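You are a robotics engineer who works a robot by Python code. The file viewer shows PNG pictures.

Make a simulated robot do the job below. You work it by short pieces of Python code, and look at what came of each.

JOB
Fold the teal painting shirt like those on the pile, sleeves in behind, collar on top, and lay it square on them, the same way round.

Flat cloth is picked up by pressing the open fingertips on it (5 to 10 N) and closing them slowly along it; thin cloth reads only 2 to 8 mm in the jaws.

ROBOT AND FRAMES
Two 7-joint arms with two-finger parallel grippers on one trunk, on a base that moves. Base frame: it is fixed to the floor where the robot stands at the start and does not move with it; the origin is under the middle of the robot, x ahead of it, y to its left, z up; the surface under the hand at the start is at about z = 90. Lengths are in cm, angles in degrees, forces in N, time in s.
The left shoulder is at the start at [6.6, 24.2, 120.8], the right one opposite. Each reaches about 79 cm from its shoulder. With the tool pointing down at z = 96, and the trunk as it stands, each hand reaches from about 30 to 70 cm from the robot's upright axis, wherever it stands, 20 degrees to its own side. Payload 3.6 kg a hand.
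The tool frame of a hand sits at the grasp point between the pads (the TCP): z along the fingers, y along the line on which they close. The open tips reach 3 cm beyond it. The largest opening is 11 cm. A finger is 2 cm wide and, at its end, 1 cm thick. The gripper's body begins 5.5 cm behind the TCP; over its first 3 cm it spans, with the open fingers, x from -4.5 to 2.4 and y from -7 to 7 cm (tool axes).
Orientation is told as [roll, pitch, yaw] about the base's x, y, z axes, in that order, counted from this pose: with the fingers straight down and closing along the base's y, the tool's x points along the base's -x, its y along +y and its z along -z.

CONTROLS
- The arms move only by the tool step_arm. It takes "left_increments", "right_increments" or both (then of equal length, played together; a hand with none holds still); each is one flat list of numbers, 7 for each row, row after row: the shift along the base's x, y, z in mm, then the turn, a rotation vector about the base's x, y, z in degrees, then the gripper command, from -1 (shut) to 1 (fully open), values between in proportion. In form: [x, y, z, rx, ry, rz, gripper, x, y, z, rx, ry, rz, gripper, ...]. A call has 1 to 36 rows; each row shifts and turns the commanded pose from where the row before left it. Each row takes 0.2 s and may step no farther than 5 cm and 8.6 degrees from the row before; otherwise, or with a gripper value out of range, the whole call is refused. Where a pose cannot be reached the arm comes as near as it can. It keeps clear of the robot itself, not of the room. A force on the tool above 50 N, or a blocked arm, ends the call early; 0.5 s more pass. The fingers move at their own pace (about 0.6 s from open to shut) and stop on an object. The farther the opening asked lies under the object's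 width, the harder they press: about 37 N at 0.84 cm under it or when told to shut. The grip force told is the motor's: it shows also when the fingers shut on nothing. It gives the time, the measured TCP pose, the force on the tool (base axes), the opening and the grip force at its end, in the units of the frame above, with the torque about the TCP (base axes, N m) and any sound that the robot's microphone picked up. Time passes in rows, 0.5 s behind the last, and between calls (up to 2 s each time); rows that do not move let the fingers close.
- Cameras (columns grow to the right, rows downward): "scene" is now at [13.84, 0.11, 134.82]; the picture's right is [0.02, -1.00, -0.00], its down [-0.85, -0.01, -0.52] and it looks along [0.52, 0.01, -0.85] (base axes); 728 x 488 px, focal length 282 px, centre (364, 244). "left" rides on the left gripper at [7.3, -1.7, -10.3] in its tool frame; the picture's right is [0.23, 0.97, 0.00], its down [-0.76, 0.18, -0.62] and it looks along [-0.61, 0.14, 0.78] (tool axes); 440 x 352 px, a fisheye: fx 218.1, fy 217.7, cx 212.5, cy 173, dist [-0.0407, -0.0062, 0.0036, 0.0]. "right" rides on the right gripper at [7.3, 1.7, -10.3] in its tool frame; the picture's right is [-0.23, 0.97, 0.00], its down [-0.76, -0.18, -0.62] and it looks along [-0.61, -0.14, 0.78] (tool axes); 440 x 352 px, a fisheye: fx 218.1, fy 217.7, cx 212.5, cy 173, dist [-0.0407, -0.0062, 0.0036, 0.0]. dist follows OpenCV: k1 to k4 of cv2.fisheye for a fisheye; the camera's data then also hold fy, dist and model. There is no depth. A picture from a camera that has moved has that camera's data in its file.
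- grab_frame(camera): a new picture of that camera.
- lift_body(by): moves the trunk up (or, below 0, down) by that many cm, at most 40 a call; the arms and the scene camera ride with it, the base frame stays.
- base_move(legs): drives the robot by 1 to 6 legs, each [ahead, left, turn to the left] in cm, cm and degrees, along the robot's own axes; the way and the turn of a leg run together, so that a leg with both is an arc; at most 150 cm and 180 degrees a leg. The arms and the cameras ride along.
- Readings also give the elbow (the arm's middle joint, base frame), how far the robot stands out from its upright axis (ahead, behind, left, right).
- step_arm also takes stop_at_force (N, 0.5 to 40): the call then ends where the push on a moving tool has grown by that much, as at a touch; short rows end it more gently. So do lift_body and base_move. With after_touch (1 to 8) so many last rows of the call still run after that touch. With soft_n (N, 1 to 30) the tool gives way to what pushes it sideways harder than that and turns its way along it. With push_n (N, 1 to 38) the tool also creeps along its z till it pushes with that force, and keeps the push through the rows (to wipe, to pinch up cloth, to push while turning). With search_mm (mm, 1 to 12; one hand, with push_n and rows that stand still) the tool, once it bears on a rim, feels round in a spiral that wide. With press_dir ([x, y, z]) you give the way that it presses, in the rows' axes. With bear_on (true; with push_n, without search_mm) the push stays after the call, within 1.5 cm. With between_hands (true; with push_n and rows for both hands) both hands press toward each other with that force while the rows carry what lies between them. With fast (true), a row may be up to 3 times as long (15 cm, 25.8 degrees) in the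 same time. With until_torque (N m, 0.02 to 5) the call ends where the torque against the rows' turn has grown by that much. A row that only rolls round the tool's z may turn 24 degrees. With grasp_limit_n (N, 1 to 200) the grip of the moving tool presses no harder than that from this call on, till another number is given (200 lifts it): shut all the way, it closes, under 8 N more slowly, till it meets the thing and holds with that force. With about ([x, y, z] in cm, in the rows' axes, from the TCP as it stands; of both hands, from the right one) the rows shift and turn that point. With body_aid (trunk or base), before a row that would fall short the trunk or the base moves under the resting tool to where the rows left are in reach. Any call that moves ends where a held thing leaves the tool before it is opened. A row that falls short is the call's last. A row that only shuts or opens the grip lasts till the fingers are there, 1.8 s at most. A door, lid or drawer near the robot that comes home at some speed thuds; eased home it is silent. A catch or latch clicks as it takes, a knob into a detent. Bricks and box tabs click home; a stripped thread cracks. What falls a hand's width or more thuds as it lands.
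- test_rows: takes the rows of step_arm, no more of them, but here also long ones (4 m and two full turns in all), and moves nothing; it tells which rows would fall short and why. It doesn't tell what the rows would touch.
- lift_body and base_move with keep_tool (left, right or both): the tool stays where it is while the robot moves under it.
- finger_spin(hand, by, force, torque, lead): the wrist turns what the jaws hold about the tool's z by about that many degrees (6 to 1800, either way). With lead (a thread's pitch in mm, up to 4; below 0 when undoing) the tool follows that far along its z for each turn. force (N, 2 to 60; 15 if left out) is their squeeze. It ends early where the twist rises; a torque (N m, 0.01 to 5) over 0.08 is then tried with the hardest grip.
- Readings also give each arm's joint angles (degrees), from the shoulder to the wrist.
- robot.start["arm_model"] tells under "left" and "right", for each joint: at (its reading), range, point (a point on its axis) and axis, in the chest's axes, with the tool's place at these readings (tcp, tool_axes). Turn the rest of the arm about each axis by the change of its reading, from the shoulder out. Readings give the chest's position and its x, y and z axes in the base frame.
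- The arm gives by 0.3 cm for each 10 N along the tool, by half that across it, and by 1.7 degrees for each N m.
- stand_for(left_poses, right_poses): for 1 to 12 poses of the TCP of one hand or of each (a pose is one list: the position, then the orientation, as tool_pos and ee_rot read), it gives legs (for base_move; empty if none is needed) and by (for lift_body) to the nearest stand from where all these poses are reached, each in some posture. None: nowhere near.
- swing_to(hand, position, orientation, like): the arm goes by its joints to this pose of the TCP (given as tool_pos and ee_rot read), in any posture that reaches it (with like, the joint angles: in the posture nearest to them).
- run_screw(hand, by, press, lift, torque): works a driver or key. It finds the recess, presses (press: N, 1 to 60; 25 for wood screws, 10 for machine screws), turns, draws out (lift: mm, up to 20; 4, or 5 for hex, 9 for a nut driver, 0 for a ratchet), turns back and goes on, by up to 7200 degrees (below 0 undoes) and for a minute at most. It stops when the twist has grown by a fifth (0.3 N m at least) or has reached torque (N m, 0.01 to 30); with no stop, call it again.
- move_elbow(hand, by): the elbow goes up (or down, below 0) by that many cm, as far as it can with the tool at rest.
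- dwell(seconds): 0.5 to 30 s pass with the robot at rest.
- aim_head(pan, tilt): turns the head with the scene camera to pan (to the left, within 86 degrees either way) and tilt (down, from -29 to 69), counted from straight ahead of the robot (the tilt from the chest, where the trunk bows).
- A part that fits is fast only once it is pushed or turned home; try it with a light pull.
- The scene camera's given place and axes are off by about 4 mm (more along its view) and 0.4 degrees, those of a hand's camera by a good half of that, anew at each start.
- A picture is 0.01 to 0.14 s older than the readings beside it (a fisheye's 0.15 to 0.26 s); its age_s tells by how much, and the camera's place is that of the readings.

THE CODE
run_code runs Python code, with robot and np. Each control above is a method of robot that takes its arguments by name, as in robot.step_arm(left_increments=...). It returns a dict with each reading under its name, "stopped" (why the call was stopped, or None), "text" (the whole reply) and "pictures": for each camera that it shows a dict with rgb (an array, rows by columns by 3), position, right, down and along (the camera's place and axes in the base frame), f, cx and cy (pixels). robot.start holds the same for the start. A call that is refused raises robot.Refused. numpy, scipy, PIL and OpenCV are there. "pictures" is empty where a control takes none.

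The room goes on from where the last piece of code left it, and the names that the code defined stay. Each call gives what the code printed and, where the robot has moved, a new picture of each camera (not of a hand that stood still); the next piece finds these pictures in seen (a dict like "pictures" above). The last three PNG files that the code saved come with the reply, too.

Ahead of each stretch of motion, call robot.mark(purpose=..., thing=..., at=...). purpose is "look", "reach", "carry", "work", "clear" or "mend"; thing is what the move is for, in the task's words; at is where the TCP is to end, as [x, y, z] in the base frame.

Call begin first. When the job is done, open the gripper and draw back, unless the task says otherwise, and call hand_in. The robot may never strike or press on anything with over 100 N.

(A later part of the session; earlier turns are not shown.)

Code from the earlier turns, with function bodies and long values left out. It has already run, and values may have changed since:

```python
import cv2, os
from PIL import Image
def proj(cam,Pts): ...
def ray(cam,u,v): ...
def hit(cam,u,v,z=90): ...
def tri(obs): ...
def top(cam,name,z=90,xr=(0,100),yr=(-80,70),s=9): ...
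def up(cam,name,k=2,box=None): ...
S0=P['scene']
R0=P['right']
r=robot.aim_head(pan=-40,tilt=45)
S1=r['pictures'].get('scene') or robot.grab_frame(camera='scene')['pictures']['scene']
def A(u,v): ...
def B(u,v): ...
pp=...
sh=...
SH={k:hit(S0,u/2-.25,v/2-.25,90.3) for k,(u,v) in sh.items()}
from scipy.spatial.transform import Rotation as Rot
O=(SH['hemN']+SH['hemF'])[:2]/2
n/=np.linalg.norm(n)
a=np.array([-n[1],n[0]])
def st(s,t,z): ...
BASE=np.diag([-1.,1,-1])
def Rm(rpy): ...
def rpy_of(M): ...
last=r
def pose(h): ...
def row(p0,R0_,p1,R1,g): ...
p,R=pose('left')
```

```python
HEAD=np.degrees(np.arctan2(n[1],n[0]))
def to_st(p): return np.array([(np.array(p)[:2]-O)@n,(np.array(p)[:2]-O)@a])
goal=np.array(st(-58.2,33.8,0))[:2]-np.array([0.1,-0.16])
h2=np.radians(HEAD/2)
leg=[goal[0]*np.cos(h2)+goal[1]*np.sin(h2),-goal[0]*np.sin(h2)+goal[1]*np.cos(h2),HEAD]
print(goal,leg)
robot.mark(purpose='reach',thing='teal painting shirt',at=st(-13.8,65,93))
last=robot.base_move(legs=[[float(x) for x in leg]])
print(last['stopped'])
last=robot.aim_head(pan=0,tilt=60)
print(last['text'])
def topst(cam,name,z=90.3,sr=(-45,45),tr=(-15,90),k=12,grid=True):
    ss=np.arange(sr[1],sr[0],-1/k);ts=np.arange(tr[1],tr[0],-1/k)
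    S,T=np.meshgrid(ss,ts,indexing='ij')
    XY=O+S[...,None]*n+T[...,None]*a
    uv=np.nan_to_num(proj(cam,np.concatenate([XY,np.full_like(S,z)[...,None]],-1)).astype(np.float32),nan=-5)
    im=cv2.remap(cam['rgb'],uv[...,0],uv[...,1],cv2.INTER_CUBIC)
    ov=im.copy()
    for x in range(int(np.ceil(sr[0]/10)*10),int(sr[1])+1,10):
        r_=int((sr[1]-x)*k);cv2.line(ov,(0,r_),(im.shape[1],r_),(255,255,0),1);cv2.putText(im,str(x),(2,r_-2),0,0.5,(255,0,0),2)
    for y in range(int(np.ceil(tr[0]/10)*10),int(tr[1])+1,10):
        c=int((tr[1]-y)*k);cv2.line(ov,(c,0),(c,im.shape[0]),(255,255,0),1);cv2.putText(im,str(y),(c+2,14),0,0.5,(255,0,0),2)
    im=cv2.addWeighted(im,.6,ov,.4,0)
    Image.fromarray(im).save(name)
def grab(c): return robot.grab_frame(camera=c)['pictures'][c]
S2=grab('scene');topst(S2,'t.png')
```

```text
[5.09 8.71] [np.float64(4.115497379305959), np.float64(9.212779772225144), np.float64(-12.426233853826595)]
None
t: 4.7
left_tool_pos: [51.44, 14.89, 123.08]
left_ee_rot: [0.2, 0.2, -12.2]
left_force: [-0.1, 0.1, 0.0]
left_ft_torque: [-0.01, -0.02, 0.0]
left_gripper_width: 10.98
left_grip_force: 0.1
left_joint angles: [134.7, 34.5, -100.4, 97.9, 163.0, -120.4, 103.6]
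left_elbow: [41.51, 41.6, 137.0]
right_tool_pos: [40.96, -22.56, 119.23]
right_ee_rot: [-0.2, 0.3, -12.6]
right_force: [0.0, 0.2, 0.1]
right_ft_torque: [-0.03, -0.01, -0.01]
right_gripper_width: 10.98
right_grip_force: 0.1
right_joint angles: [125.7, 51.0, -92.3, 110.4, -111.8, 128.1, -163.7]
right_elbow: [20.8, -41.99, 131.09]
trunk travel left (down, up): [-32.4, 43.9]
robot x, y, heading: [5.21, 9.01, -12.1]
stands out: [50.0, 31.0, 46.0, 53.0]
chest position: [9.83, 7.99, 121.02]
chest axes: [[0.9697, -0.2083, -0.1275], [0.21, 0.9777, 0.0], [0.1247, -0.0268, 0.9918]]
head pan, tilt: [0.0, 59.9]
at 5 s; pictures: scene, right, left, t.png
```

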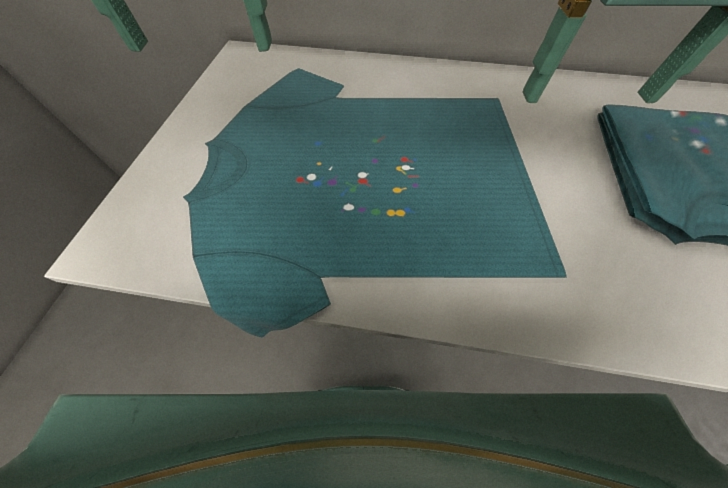

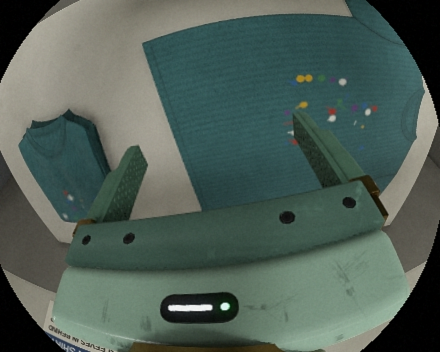

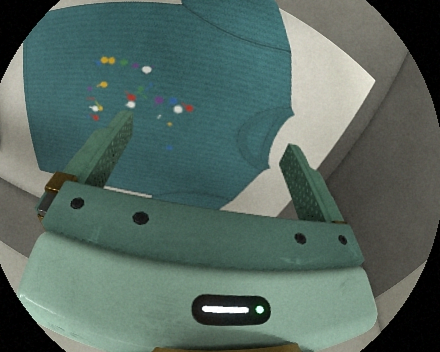

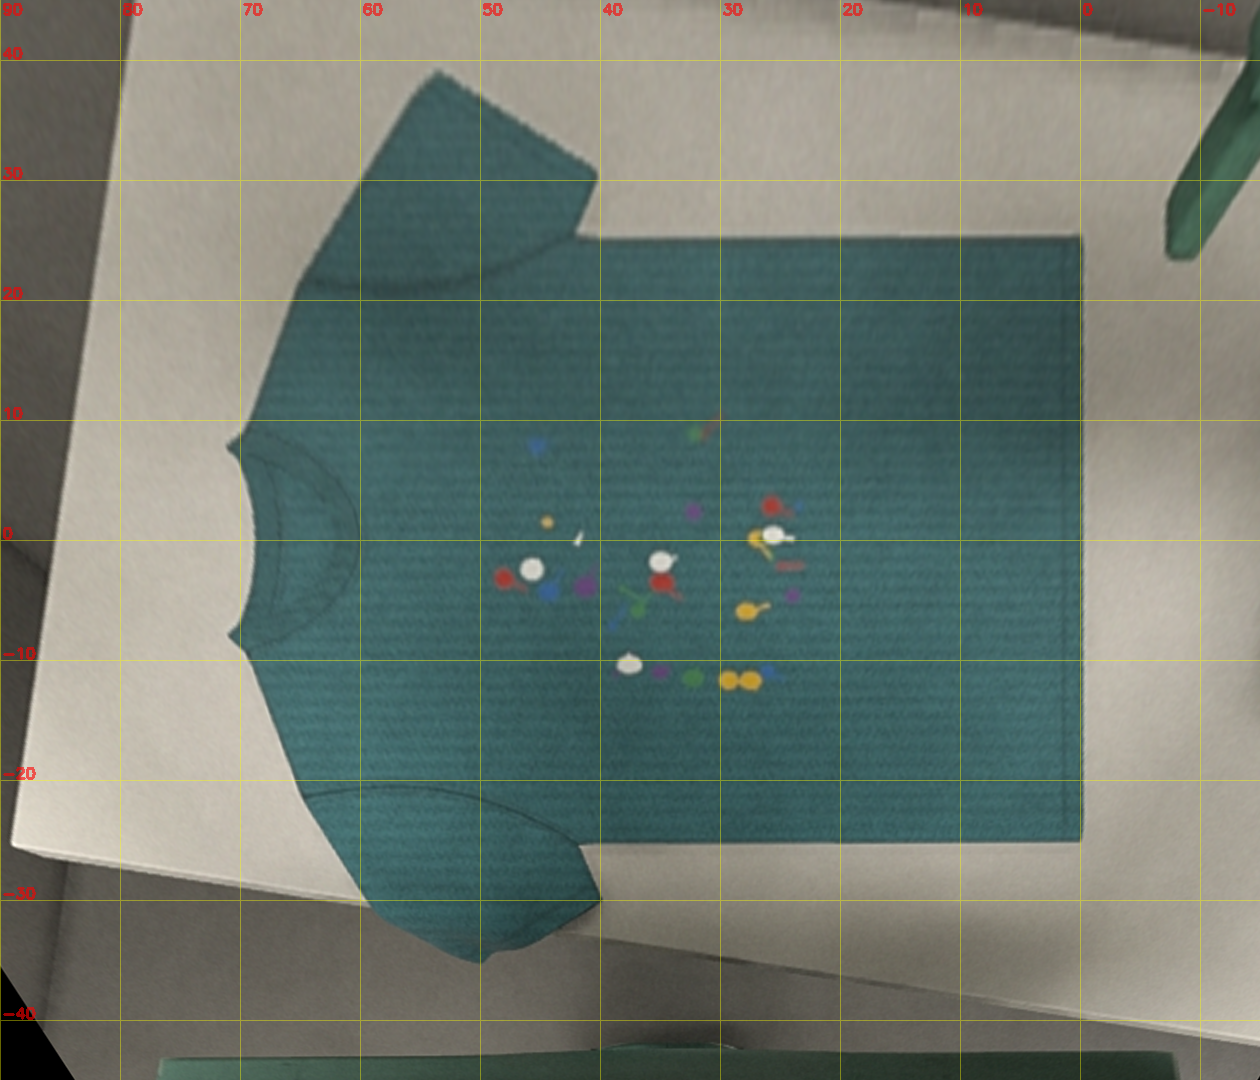

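```python
from scipy.optimize import least_squares
from scipy.spatial.transform import Slerp
AM=robot.start['arm_model']
def fk(h,q,rd=None):
    rd=rd or last
    m=AM[h];T=np.eye(4);pts=[]
    for i in range(7):
        ax=np.array(m['axis'][i]);ax=ax/np.linalg.norm(ax);pt=np.array(m['point'][i])
        Rr=Rot.from_rotvec(ax*np.radians(q[i]-m['at'][i])).as_matrix()
        Ti=np.eye(4);Ti[:3,:3]=Rr;Ti[:3,3]=pt-Rr@pt
        T=T@Ti;pts.append(T[:3,:3]@pt+T[:3,3])
    C=np.array(rd['chest axes']).T;c=np.array(rd['chest position'])
    return c+C@(T[:3,:3]@np.array(m['tcp'])+T[:3,3]),C@T[:3,:3]@np.array(m['tool_axes']).T,[c+C@p_ for p_ in pts]
def ik(h,p,R,q0,rd=None):
    rg=np.array(AM[h]['range']);q0=np.clip(q0,rg[:,0]+1,rg[:,1]-1)
    def f(q):
        pp_,RR,_=fk(h,q,rd)
        return np.r_[pp_-p,Rot.from_matrix(RR@R.T).as_rotvec(degrees=True)*0.5,(q-q0)*0.003]
    s=least_squares(f,q0,bounds=(rg[:,0],rg[:,1]))
    return s.x,np.linalg.norm(s.fun[:6])
print(fk('left',last['left_joint angles'])[0],fk('right',last['right_joint angles'])[0])
n3=np.r_[n,0];a3=np.r_[a,0]
def ori(yaw,fwd=0,left=0):
    # yaw from the shirt's frame; fingers lean forward (+s) by fwd, toward +t by left
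    return Rot.from_rotvec(-a3*np.radians(fwd)).as_matrix()@Rot.from_rotvec(n3*np.radians(left)).as_matrix()@Rm([0,0,HEAD+yaw])
def G(w): return float(np.clip(w/11*2-1,-1,1))
GW={'left':11.,'right':11.}
def rows_for(h,wps,start=None):
    # wps: (pos,R,width,nrows)
    p,R=start or pose(h);w=GW[h];out=[]
    for (p1,R1,w1,k) in wps:
        p1=np.array(p1,float);rv=Rot.from_matrix(R1@R.T).as_rotvec(degrees=True)
        for i in range(k): out+=[*((p1-p)*10/k),*(rv/k),G(w+(w1-w)*(i+1)/k)]
        p,R,w=p1,R1,w1
    return [float(x) for x in out]
def show(r):
    print('stopped',r['stopped'],'t',r['t'])
    for h in('left','right'):
        print(h,'st',to_st(r[h+'_tool_pos']),'z',r[h+'_tool_pos'][2],'rot',r[h+'_ee_rot'],'F',r[h+'_force'],'w',r[h+'_gripper_width'],'gf',r[h+'_grip_force'],'q',r[h+'_joint angles'],'elb',r[h+'_elbow'])
    print('chest',r['chest position'])
def go(L=None,R=None,test=False,**kw):
    global last
    args={}
    if L: args['left_increments']=rows_for('left',L)
    if R: args['right_increments']=rows_for('right',R)
    if test:
        print(robot.test_rows(**args)['text']);return
    last=robot.step_arm(**args,**kw)
    if L: GW['left']=L[-1][2]
    if R: GW['right']=R[-1][2]
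    show(last);return last
TL,TR=64.7,2.5
def path1(t):
    return [(st(-13.8,t,96),ori(-90),4.5,1),(st(-13.8,t,93.2),ori(-90),4.5,1),(st(0,t,107),ori(-90,25),0,1),(st(13.5,t,120),ori(-90,50),0,1),(st(0,t,108),ori(-90,50),0,1),(st(-23.8,t,94.5),ori(-90,45),0,1),
      (st(3.8,t,93.2),ori(-90),4.5,1),(st(-23,t,122),ori(-90),0,1),(st(3.8,t,94),ori(-90,-12),0,1)]
go(path1(TL),path1(TR),test=True)
for h,t in(('left',TL),('right',TR)):
    q=np.array(last[h+'_joint angles'])
    for p_,R_,_,_ in path1(t):
        q,e=ik(h,np.array(p_),R_,q);print(h,q.round(0),round(e,2),fk(h,q)[2][3].round(0))
```

```text
[ 51.37  14.92 123.08] [ 40.93 -22.57 119.29]
left hand would fall short: row 6, 8 (row 6: joint 4 at its end (1 is at the shoulder); short by 8.6 cm and 2.0 degrees; another posture of the arm reaches the last pose; with body_aid the robot looks for a place from which the rows are in reach)
right hand would fall short: row 6, 7 (row 6: joint 5 at its end (1 is at the shoulder); short by 15.0 cm and 3.0 degrees; another posture of the arm reaches the last pose; with body_aid the robot looks for a place from which the rows are in reach)
left [ 95.  61. -98. 111. 115. -97. -11.] 0.0 [ 39.  53. 120.]
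left [ 91.  61. -99. 110. 110. -93. -12.] 0.0 [ 40.  53. 119.]
left [101.  54. -89.  97. 102. -90. -19.] 0.0 [ 42.  50. 122.]
left [107.  40. -84.  71.  86. -72. -35.] 0.0 [ 45.  43. 125.]
left [ 94.  63. -88. 114.  66. -72.  -8.] 0.0 [ 39.  54. 120.]
left [  75.   86. -109.  144.   22.  -66.   17.] 3.72 [ 28.  60. 118.]
left [  83.   30.  -77.   52.  110. -105.  -37.] 0.01 [ 47.  38. 114.]
left [ 170.   58. -137.  119.  164. -113.   -6.] 0.4 [ 29.  55. 138.]
left [  94.   11. -130.   14.  164. -109.  -55.] 0.11 [ 48.  28. 117.]
right [  89.   64.  -91.  111. -127.  101.  -74.] 0.0 [ 17. -46. 118.]
right [  86.   63.  -91.  110. -128.   97.  -72.] 0.0 [ 17. -45. 117.]
right [  98.   56.  -84.   97. -133.   92.  -75.] 0.0 [ 21. -44. 121.]
right [ 103.   42.  -78.   71. -137.   74.  -79.] 0.0 [ 27. -40. 124.]
right [  88.   65.  -80.  114. -153.   72.  -52.] 0.0 [ 16. -46. 119.]
right [ 127.  107. -147.  144. -164.   56.  -50.] 4.93 [ -5. -44. 115.]
right [  97.   32. -110.   52. -103.   88.  -97.] 0.01 [ 31. -36. 120.]
right [ 144.   68. -104.  119. -112.  138.  -89.] 0.0 [ 11. -45. 131.]
right [  92.   15. -106.   17. -111.  112. -126.] 0.07 [ 35. -28. 117.]
at 5 s; pictures: scene
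```

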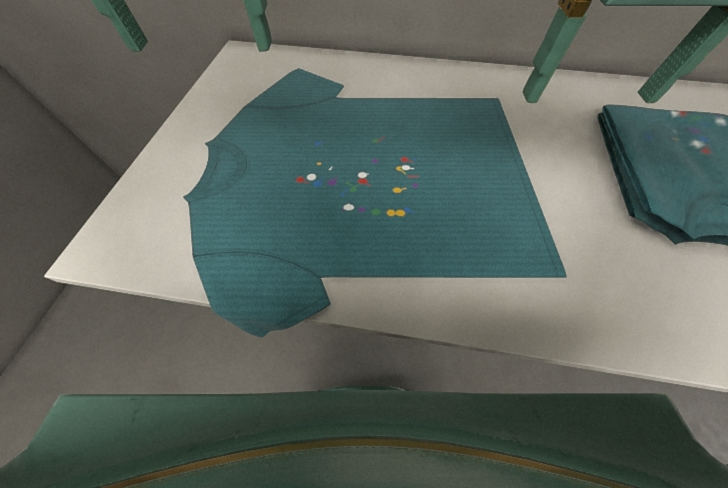

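```python
for tilt,sN in ((35,-22.5),(28,-22.5),(20,-22.5)):
    def path1(t):
        return [(st(-13.8,t,96),ori(-90),4.5,1),(st(-13.8,t,93.2),ori(-90),4.5,1),(st(0,t,107),ori(-90,15),0,1),(st(14,t,120),ori(-90,35),0,1),(st(0,t,108),ori(-90,35),0,1),(st(-13.8,t,96),ori(-90,35),0,1),(st(sN,t,94.0),ori(-90,tilt),0,1),(st(sN-2,t,99.0),ori(-90,tilt-10),3,1),(st(-5,t,101.0),ori(-90,5),3,1),
      (st(sN+27.6,t,93.2),ori(-90),4.5,1),(st(-8,t,108),ori(-90,10),0,1),(st(-22,t,121),ori(-90,20),0,1),(st(-8,t,107),ori(-90,10),0,1),(st(sN+27.6,t,94),ori(-90,-5),0,1)]
    print(tilt);go(path1(TL),path1(TR),test=True)
```

```text
35
left hand would fall short: row 7, 8 (row 7: joint 4 at its end (1 is at the shoulder); short by 2.6 cm and 0.0 degrees; another posture of the arm reaches the last pose; with body_aid the robot looks for a place from which the rows are in reach)
right hand would fall short: row 7, 8 (row 7: joint 5 at its end (1 is at the shoulder); short by 4.6 cm and 1.0 degrees; another posture of the arm reaches the last pose; with body_aid the robot looks for a place from which the rows are in reach)
28
left hand would fall short: row 7, 8 (row 7: joint 4 at its end (1 is at the shoulder); short by 1.2 cm and 1.0 degrees; another posture of the arm reaches the last pose; with body_aid the robot looks for a place from which the rows are in reach)
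right hand would fall short: row 7, 8 (row 7: joint 4 at its end (1 is at the shoulder); short by 1.0 cm and 1.0 degrees; another posture of the arm reaches the last pose; with body_aid the robot looks for a place from which the rows are in reach)
20
every row is in reach
at 5 s; pictures: scene
```

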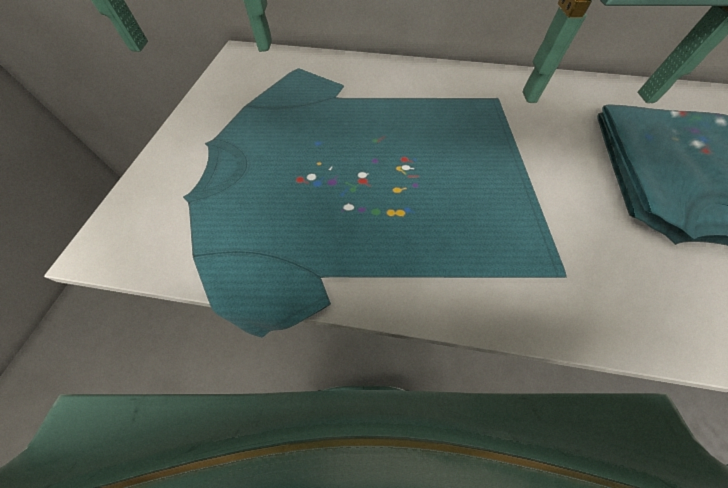

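```python
robot.mark(purpose='reach',thing='teal painting shirt',at=st(-13.8,TL,93))
def app(t): return [(st(-13.8,t,99),ori(-90),5,12),(st(-13.8,t,94.8),ori(-90),5,3)]
r=go(app(TL),app(TR))
```

```text
stopped None t 9.1
left st [-13.8  64.7] z 94.81 rot [-0.3, -0.2, -102.6] F [-0.1, -0.1, 0.2] w 5.02 gf 0.1 q [74.5, 60.4, -74.3, 110.2, 113.6, -109.2, -7.0] elb [38.6, 52.89, 114.6]
right st [-13.81   2.48] z 94.71 rot [-0.1, 0.0, -102.6] F [-0.1, 0.1, 0.3] w 5.02 gf 0.1 q [86.8, 63.8, -90.1, 110.4, -128.2, 99.5, -73.1] elb [16.8, -45.5, 117.81]
chest [9.82, 7.99, 121.04]
at 9 s; pictures: scene, right, left
```

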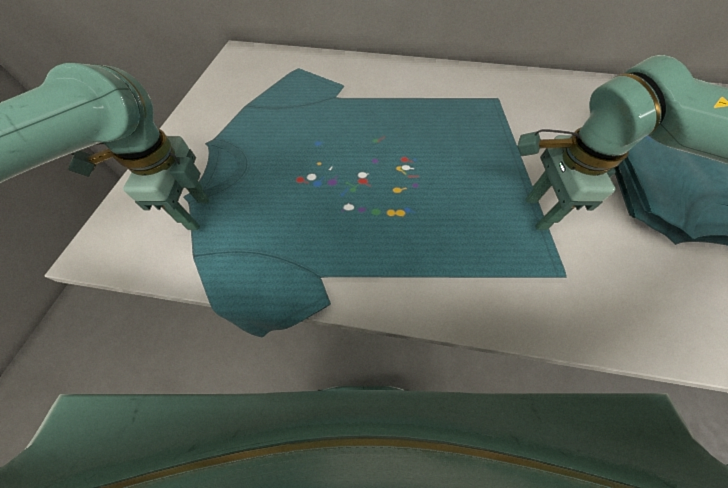

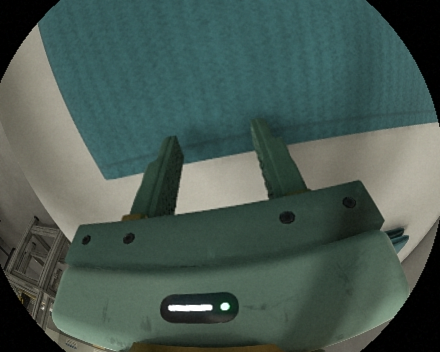

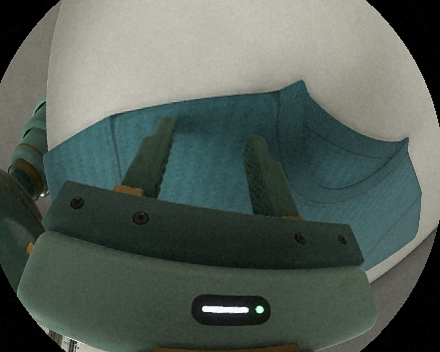

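```python
Lc=seen['left'];Rc=seen['right'];Sc=seen['scene']
print('neckN',to_st(hit(Lc,303,80,90.4)),'shN',to_st(hit(Lc,111,116,90.4)),'neckF',to_st(hit(Lc,408,137,90.4)))
print('hemN',to_st(hit(Rc,106,179,90.4)),to_st(hit(Rc,220,157,90.4)),to_st(hit(Rc,400,127,90.4)))
print(tri([(Lc,303,80),(Sc,183.5,197)]),tri([(Rc,106,179),(Sc,566,276.5)]))
topst(Lc,'a.png',z=90.4,sr=(-30,15),tr=(50,80),k=20)
topst(Rc,'b.png',z=90.4,sr=(-30,15),tr=(-10,20),k=20)
```

```text
neckN [-8.52 70.39] shN [-22.    64.35] neckF [ 6.71 70.37]
hemN [-25.01   0.01] [-13.81  -0.13] [ 5.08 -0.13]
(array([61.49, 33.63, 90.82]), [0.09369477658754494, 0.09369477658754256]) (array([ 30.3 , -31.59,  90.37]), [0.011175200105459648, 0.011175200105456685])
at 9 s; pictures: a.png, b.png
```

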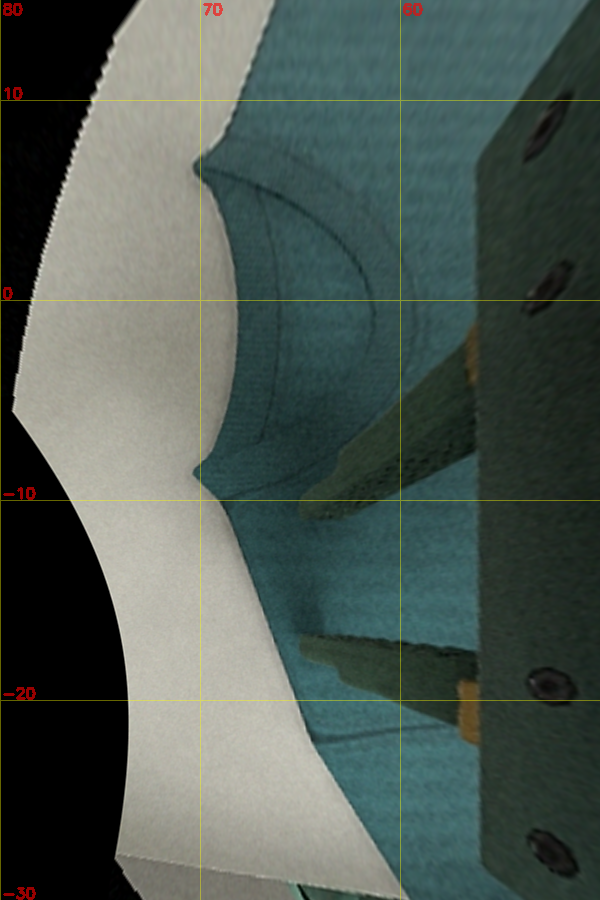

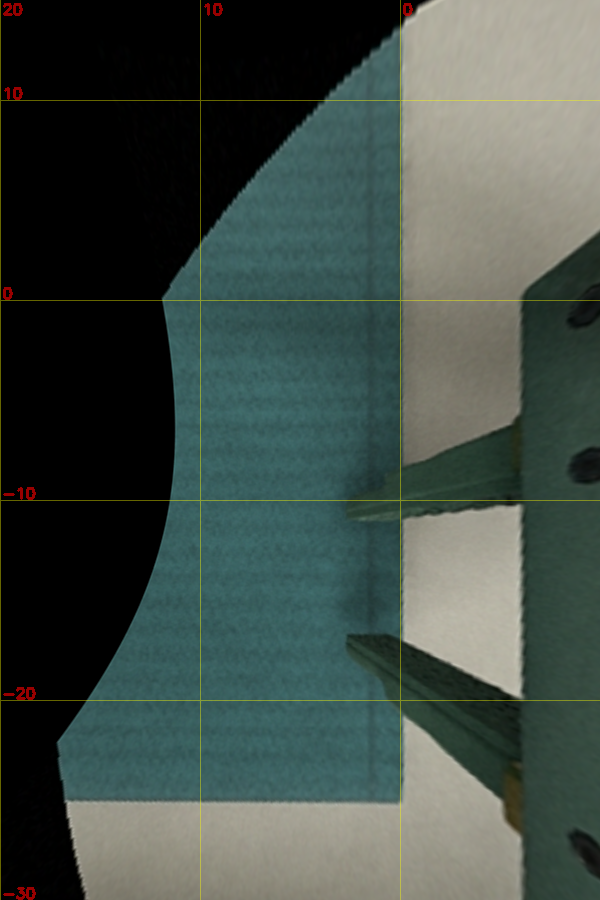

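```python
robot.mark(purpose='reach',thing='teal painting shirt',at=st(-14.4,64.1,93))
TL=64.1
r=go([(st(-14.4,TL,93.7),ori(-90),5,2)],[(st(-13.8,TR,93.7),ori(-90),5,2)])
def pinch(w0,push=7,shiftL=(0,0,0),shiftR=(0,0,0),hold=4,k=10,hands=('left','right')):
    global last
    args={}
    for h,sv in(('left',shiftL),('right',shiftR)):
        if h not in hands: continue
        rows=[]
        for i in range(hold): rows+=[0,0,0,0,0,0,G(w0)]
        for i in range(k): rows+=[*(np.array(sv)*10/k),0,0,0,G(w0*(1-(i+1)/k))]
        for i in range(2): rows+=[0,0,0,0,0,0,-1]
        args[h+'_increments']=[float(x) for x in rows];GW[h]=0
    last=robot.step_arm(**args,push_n=push);show(last);print(last['text'][:400]);return last
r=pinch(5)
```

```text
stopped None t 10.1
left st [-14.5  64.1] z 93.78 rot [0.1, 0.3, -102.1] F [0.0, 0.1, 0.2] w 5.02 gf 0.0 q [73.1, 60.3, -74.9, 112.0, 110.9, -107.8, -5.1] elb [38.4, 52.89, 114.18]
right st [-13.79   2.5 ] z 93.76 rot [-0.2, 0.0, -102.6] F [-0.1, 0.2, 0.0] w 5.02 gf 0.1 q [85.6, 63.5, -90.3, 109.8, -128.6, 98.1, -72.5] elb [16.92, -45.51, 117.38]
chest [9.82, 8.0, 121.04]
stopped None t 18.6
left st [-14.47  64.04] z 93.3 rot [0.4, 0.1, -102.0] F [-0.8, 0.6, 6.2] w 0.65 gf 8.0 q [72.2, 60.2, -74.8, 111.7, 109.8, -106.8, -5.9] elb [38.4, 52.8, 113.91]
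right st [-13.86   2.56] z 92.92 rot [0.5, 0.2, -102.0] F [1.2, -0.1, 5.3] w 0.49 gf 4.6 q [84.2, 63.5, -90.3, 109.9, -129.0, 96.2, -72.0] elb [16.81, -45.39, 117.08]
chest [9.75, 8.01, 121.04]
t: 18.6
left_tool_pos: [54.4, 28.68, 93.3]
left_ee_rot: [0.4, 0.1, -102.0]
left_force: [-0.8, 0.6, 6.2]
left_mean force: [0.24, -0.43, 6.66]
left_ft_torque: [0.0, 0.03, -0.01]
left_gripper_width: 0.65
left_grip_force: 8.0
left_joint angles: [72.2, 60.2, -74.8, 111.7, 109.8, -106.8, -5.9]
left_elbow: [38.4, 52.8, 113.91]
right_tool_pos: [41.77, -31.5, 92.92]
right_ee_rot: [0.5, 0.2, -102.0]
right_f
at 19 s; pictures: scene, right, left
```

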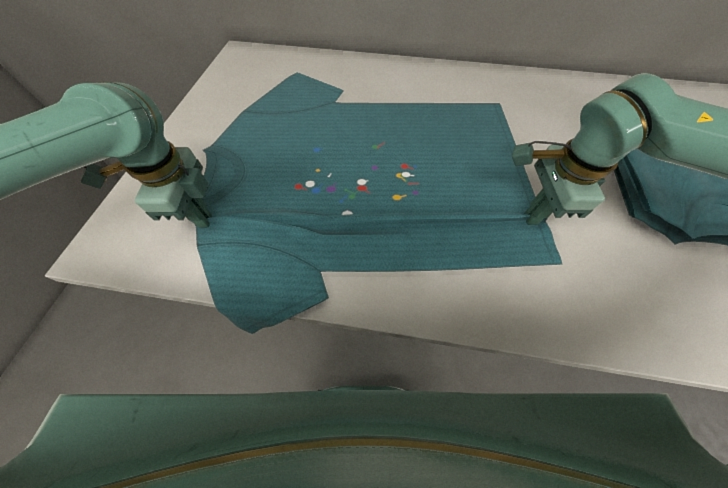

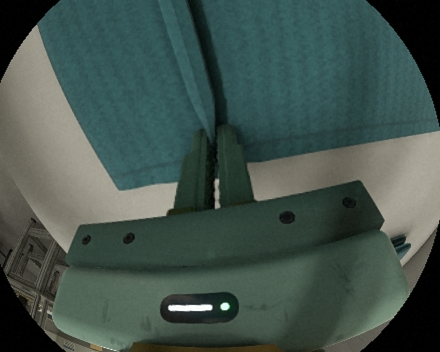

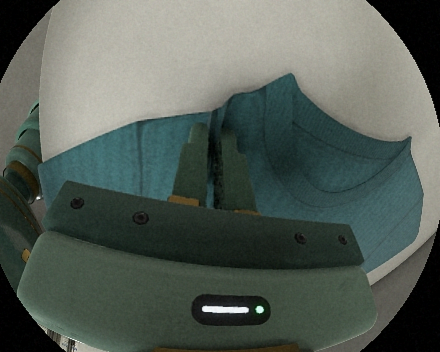

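```python
robot.mark(purpose='work',thing='teal painting shirt',at=st(12,TL,120))
def lift1(t,ds,dz): return [(st(-13.3+ds,t,94.5+dz),ori(-90),0,2),(st(-2+ds,t,107+dz),ori(-90,15),0,8)]
r=go(lift1(TL+0.2,-0.6,0.3),lift1(TR-0.2,0,0))
up(grab('scene'),'a.png',2)
```

```text
stopped None t 21.0
left st [-2.58 64.33] z 106.89 rot [14.6, 0.0, -102.7] F [-0.4, -1.2, -0.5] w 0.61 gf 7.2 q [87.8, 50.6, -68.3, 94.8, 113.3, -114.7, -11.8] elb [42.82, 48.5, 118.28]
right st [-1.95  2.34] z 106.73 rot [14.5, 0.1, -102.7] F [0.3, 1.0, -0.1] w 0.3 gf 36.5 q [99.6, 54.3, -85.3, 92.9, -129.4, 102.7, -82.8] elb [21.7, -43.48, 121.9]
chest [9.85, 7.99, 121.04]
at 21 s; pictures: scene, right, left, a.png
```

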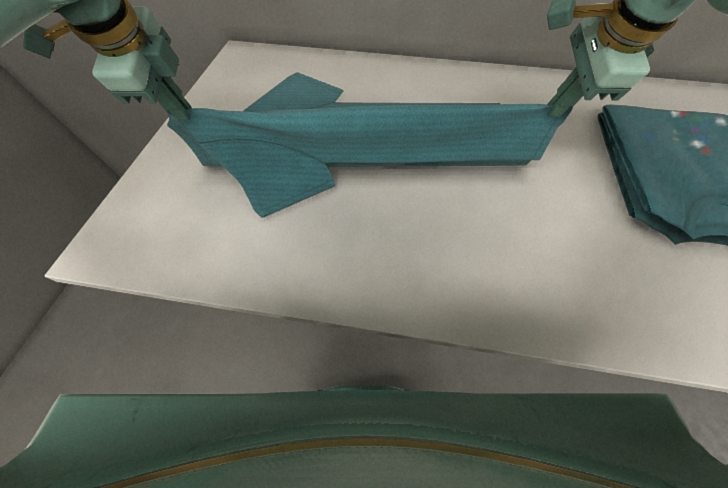

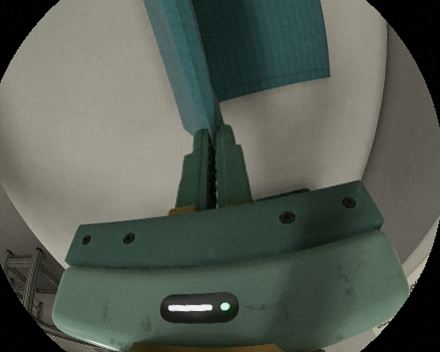

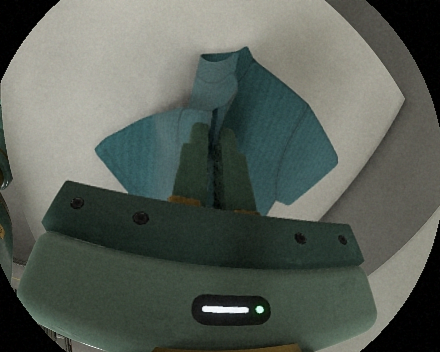

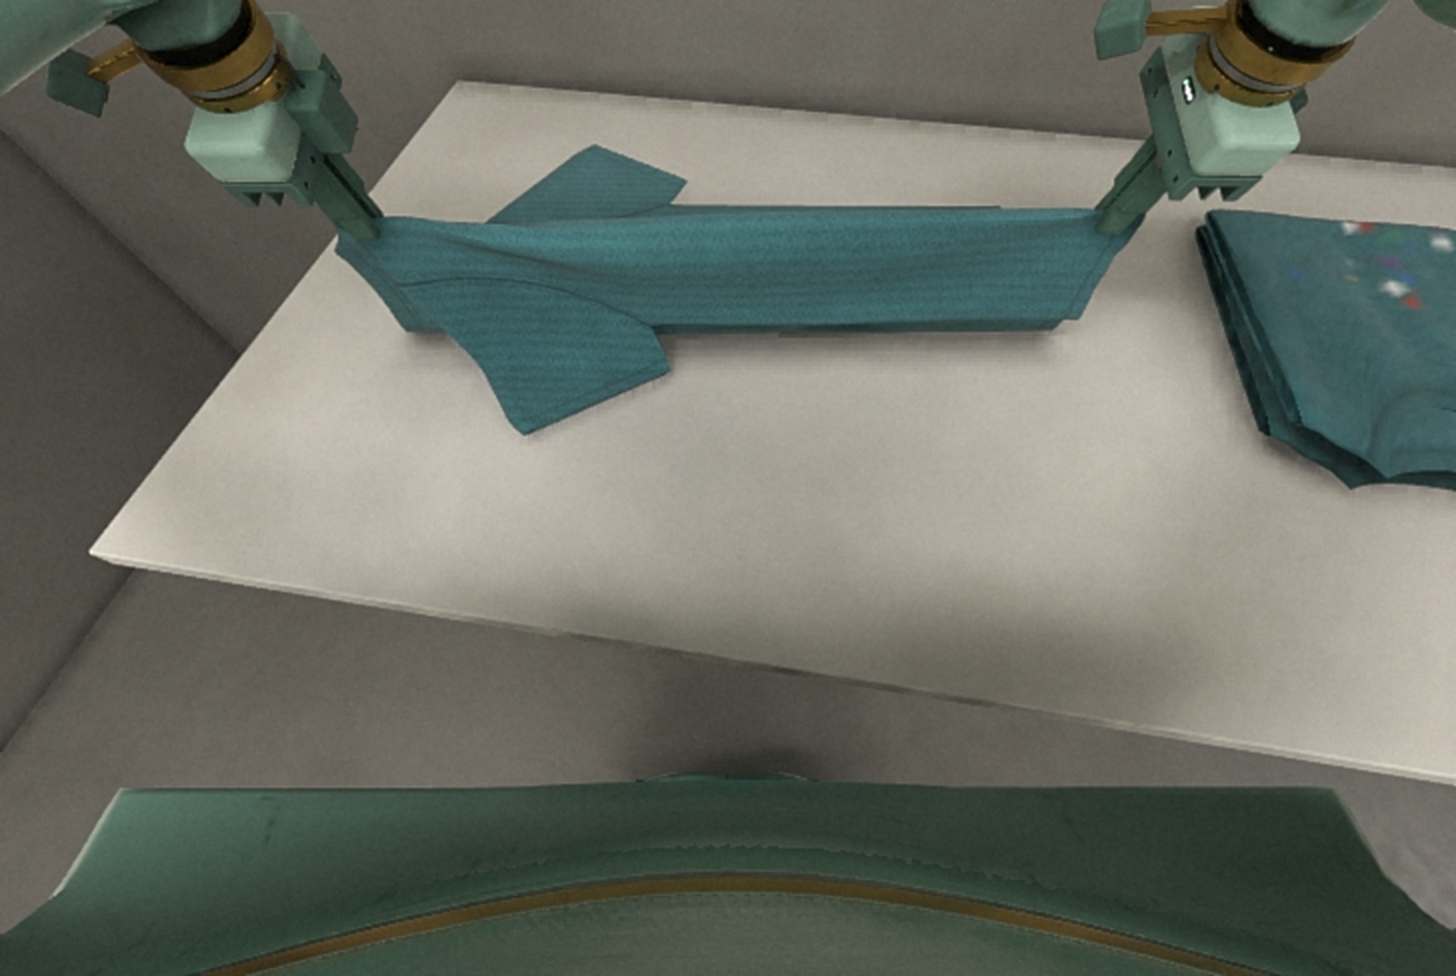

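```python
def lift2(t,ds,dz): return [(st(10+ds,t,119+dz),ori(-90,25),0,8)]
r=go(lift2(TL+0.3,-0.6,0.3),lift2(TR-0.3,0,0))
up(grab('scene'),'a.png',2);up(grab('left'),'b.png',2)
```

```text
stopped None t 24.6
left st [ 9.32 64.44] z 119.3 rot [25.1, -0.1, -102.4] F [-0.3, -1.4, -0.3] w 0.61 gf 6.9 q [101.5, 30.7, -62.3, 57.0, 104.0, -114.3, -31.3] elb [47.01, 38.69, 124.2]
right st [10.03  2.11] z 119.02 rot [24.9, -0.3, -102.4] F [-0.1, 1.6, -0.6] w 0.3 gf 36.8 q [111.2, 33.9, -84.9, 53.5, -128.3, 101.0, -101.6] elb [29.49, -36.3, 127.71]
chest [9.85, 7.99, 121.04]
at 26 s; pictures: scene, right, left, a.png, b.png
```

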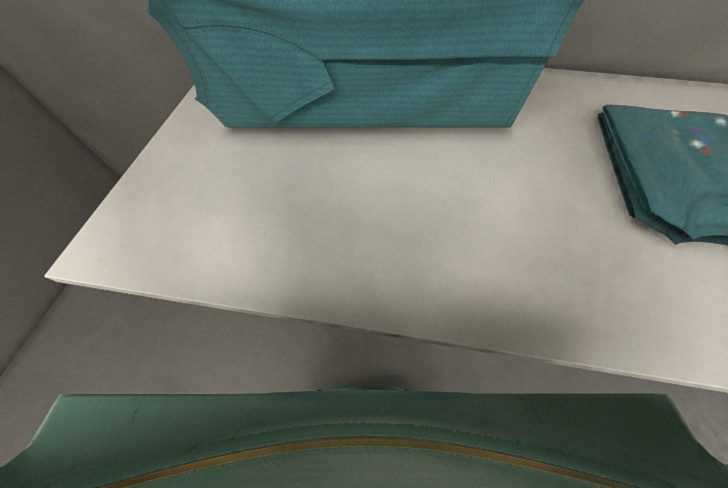

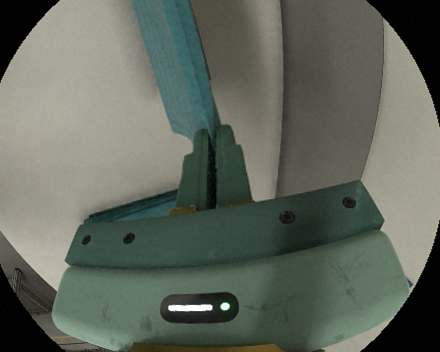

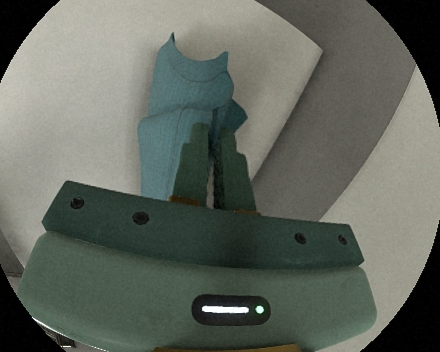

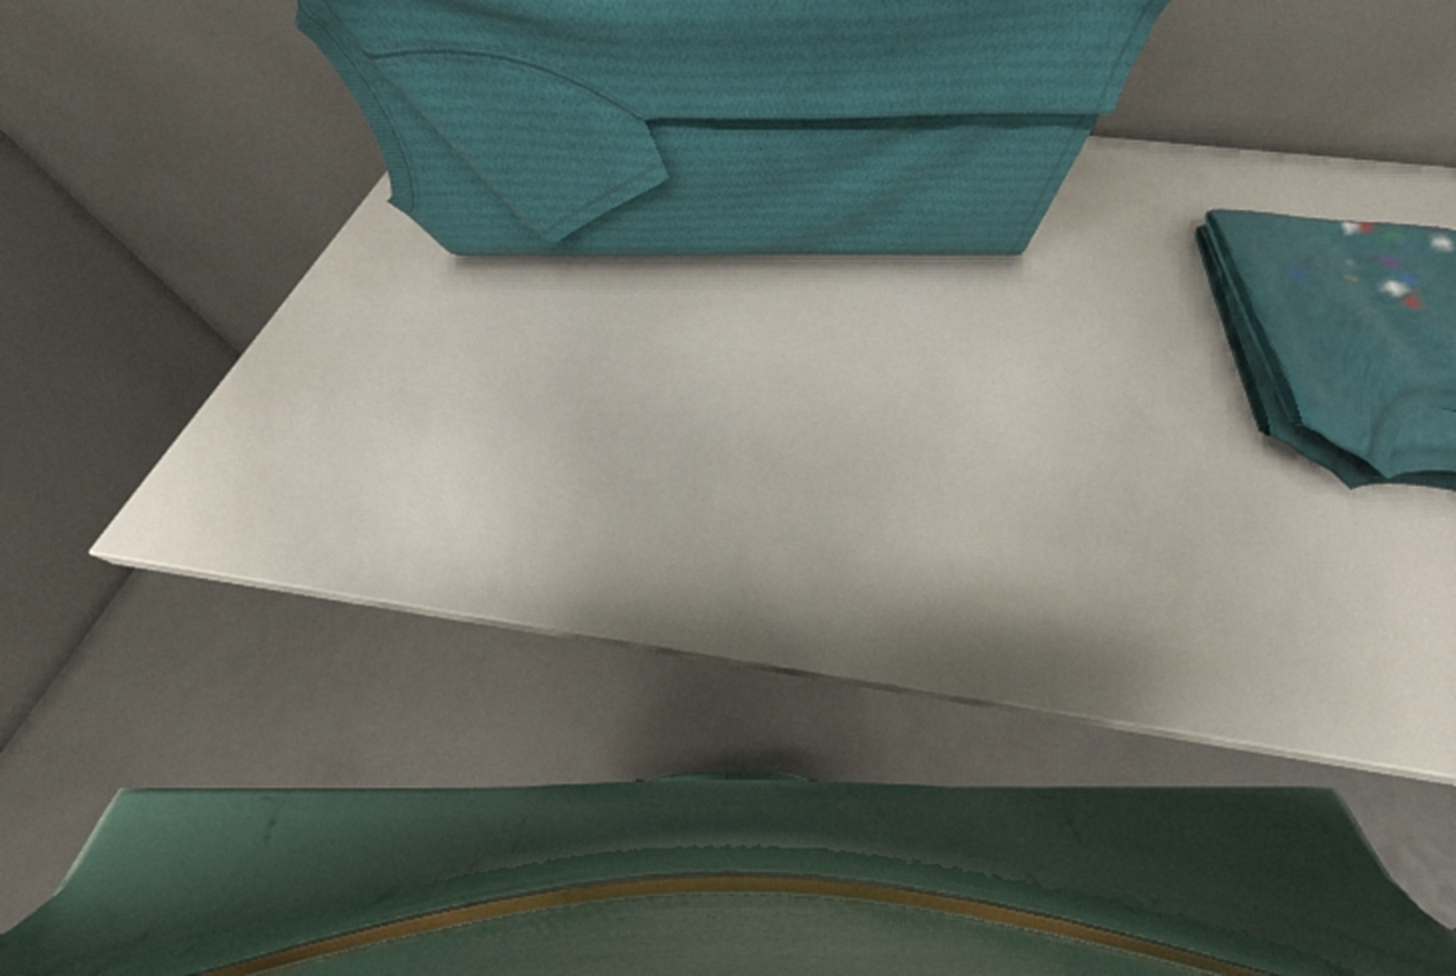

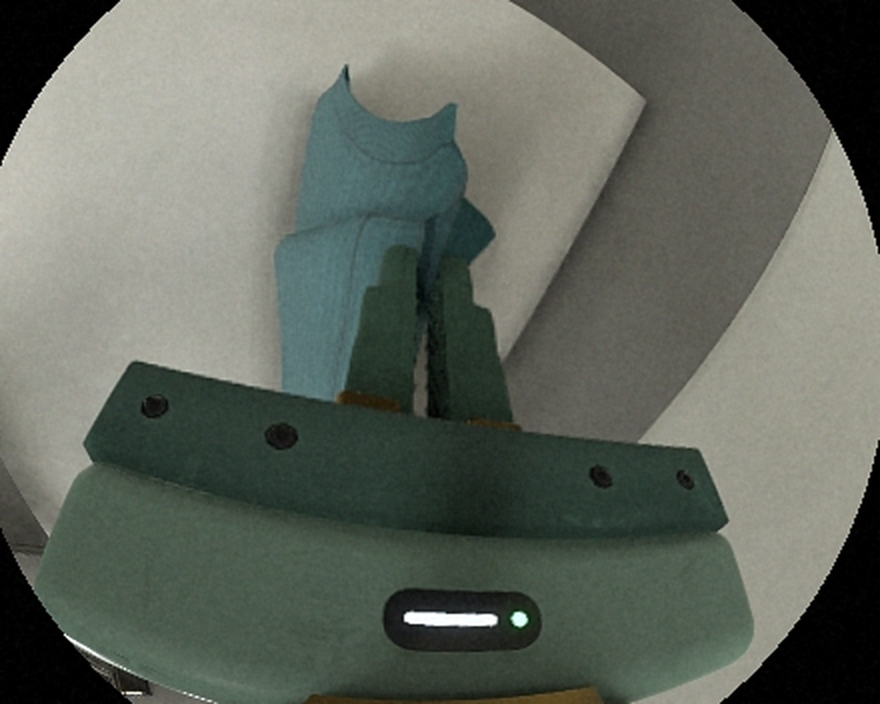

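```python
robot.mark(purpose='work',thing='teal painting shirt',at=st(-22.5,TL,94))
def lay1(t,ds,dz): return [(st(-17+ds,t,96.5+dz),ori(-90,22),0,18),(st(-22.2+ds,t,94.2+dz),ori(-90,20),0,5)]
go(lay1(TL+0.3,-0.6,0.3),lay1(TR-0.3,0,0),test=True)
r=go(lay1(TL+0.3,-0.6,0.3),lay1(TR-0.3,0,0))
S=grab('scene');up(S,'a.png',2);topst(S,'t.png')
```

```text
every row is in reach
stopped None t 30.8
left st [-22.78  64.39] z 94.58 rot [20.2, 0.4, -102.5] F [0.0, -1.3, 0.2] w 0.61 gf 6.8 q [60.2, 79.3, -72.3, 143.2, 78.8, -90.3, 3.4] elb [30.3, 59.2, 116.39]
right st [-22.39   2.24] z 94.25 rot [20.4, 0.0, -102.5] F [0.3, 1.3, -0.1] w 0.3 gf 37.0 q [77.0, 83.9, -91.0, 141.6, -150.5, 82.0, -48.3] elb [5.82, -47.3, 118.61]
chest [9.83, 7.99, 121.04]
at 31 s; pictures: scene, right, left, a.png, t.png
```

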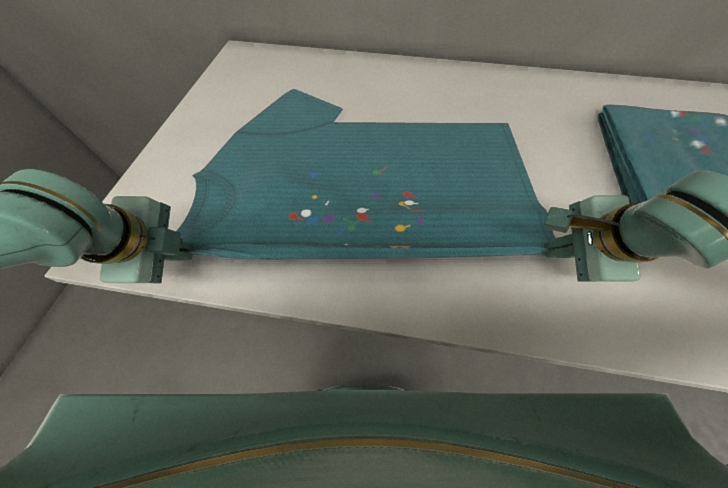

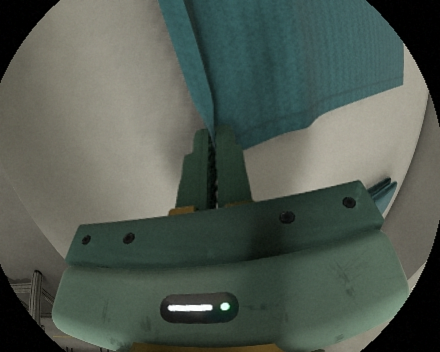

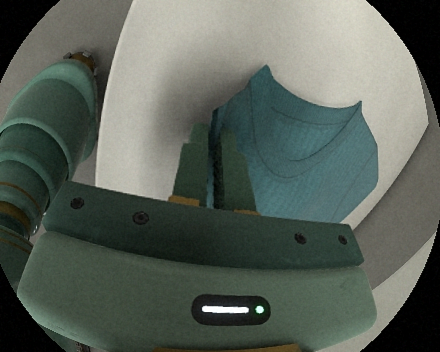

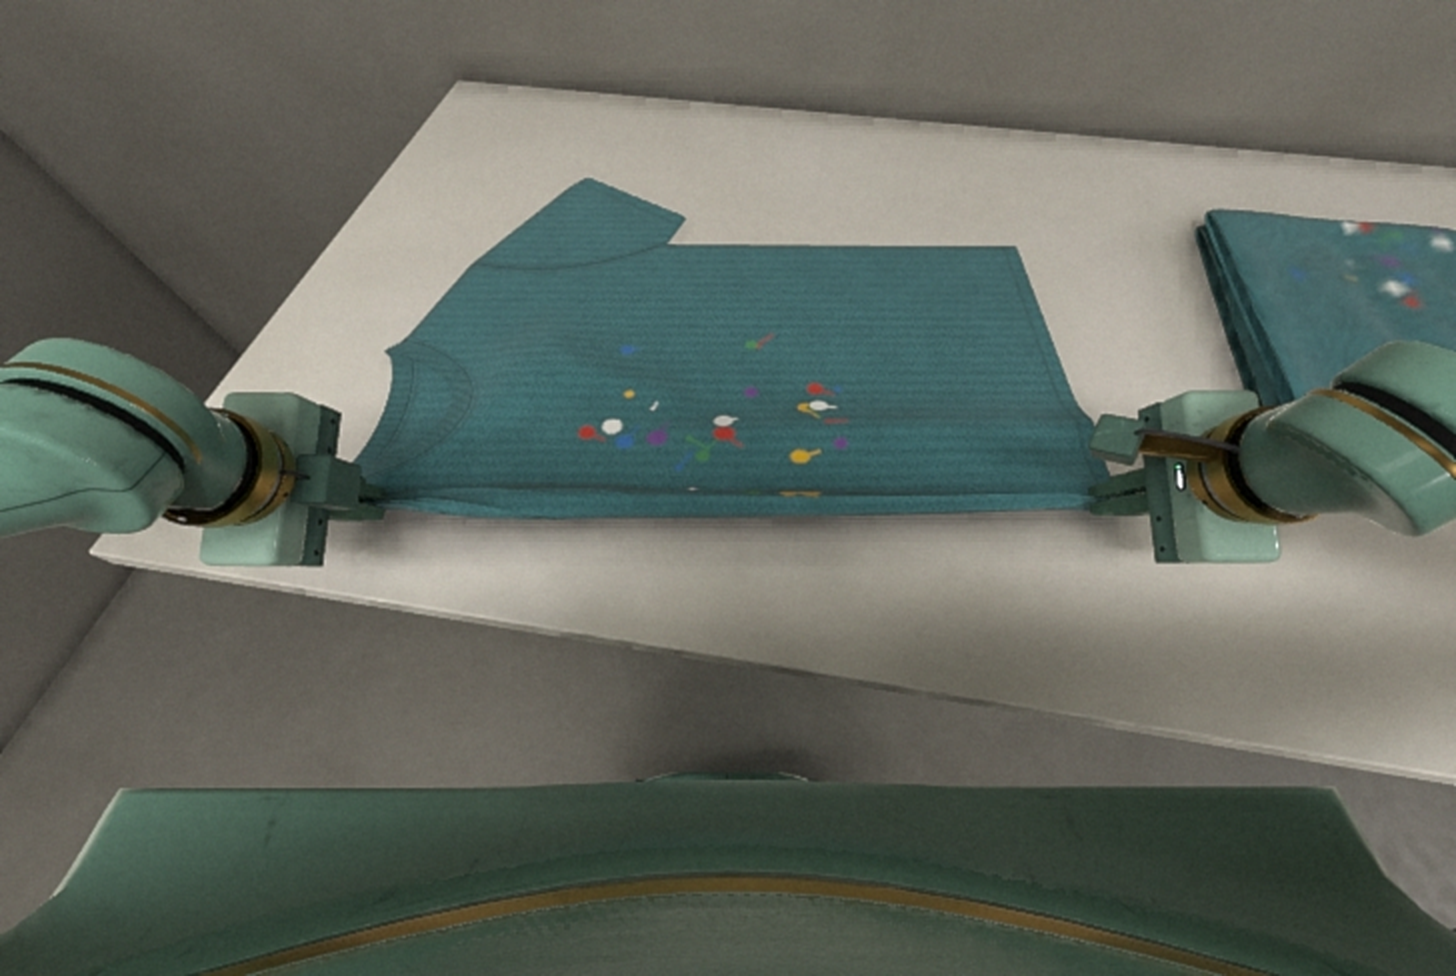

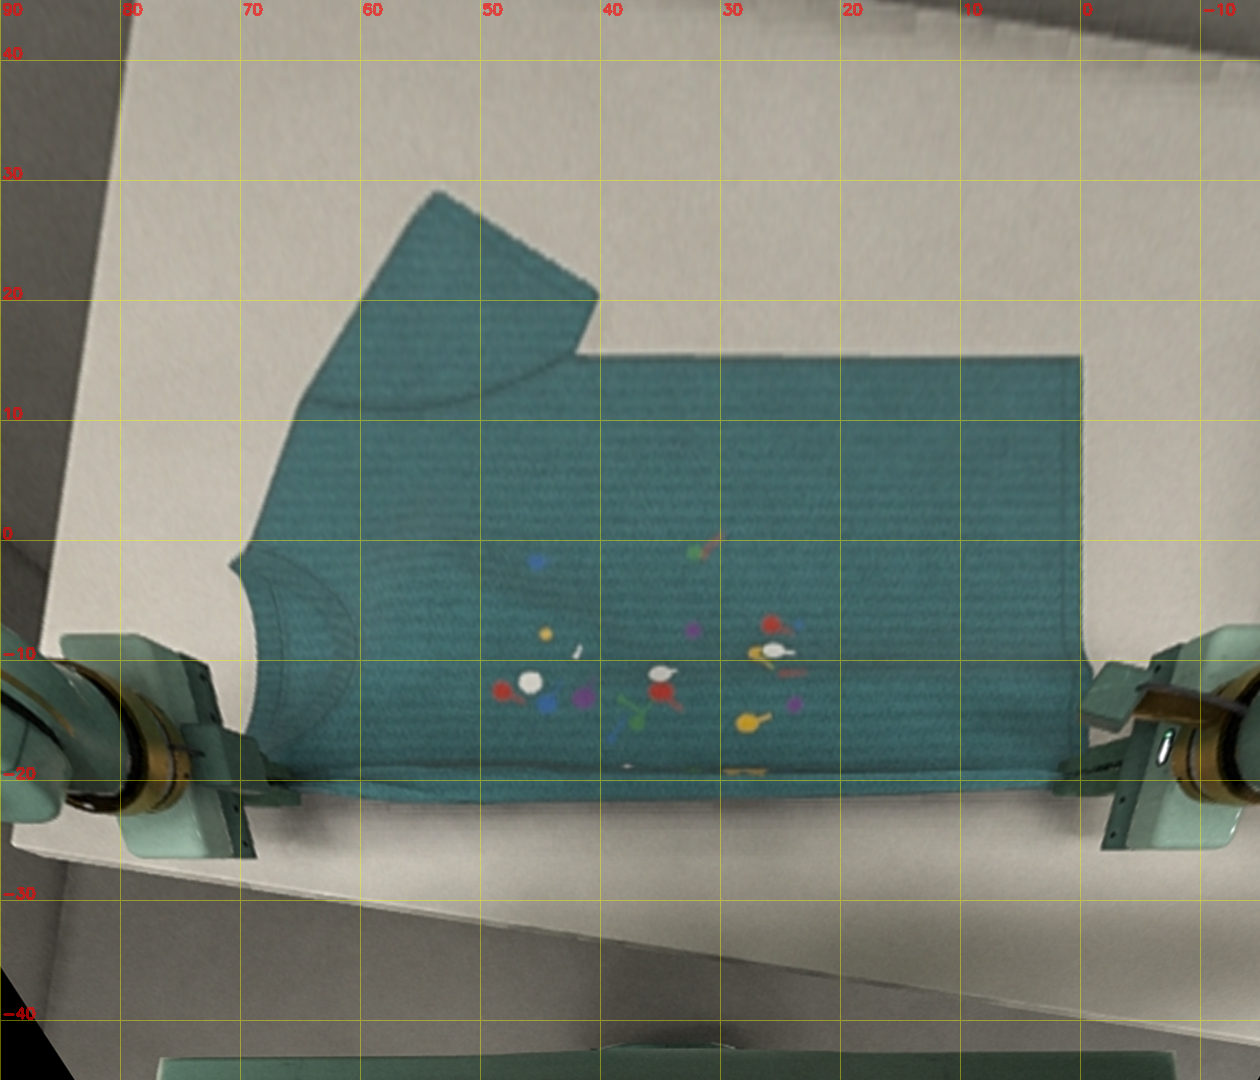

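```python
robot.mark(purpose='clear',thing='teal painting shirt',at=st(-22.5,TL,99))
def rel1(t,ds,dz): return [(st(-22.9+ds,t,94.5+dz),ori(-90,15),3,3),(st(-22.9+ds,t,99+dz),ori(-90,10),3.5,3)]
r=go(rel1(TL,-0.6,0.3),rel1(TR,0,0))
S=grab('scene');up(S,'a.png',2);topst(S,'t.png')
```

```text
stopped None t 33.2
left st [-23.47  64.16] z 99.14 rot [10.0, -0.1, -102.1] F [-0.3, 0.0, -0.2] w 3.61 gf 0.1 q [70.4, 77.0, -68.2, 140.7, 107.3, -105.3, 5.8] elb [31.9, 58.49, 117.41]
right st [-22.89   2.51] z 98.98 rot [10.0, -0.1, -102.6] F [-0.4, 0.1, -0.1] w 3.61 gf 0.0 q [85.1, 81.4, -84.5, 139.0, -134.8, 98.4, -61.2] elb [7.5, -47.31, 119.5]
chest [9.81, 8.0, 121.04]
at 33 s; pictures: scene, right, left, a.png, t.png
```

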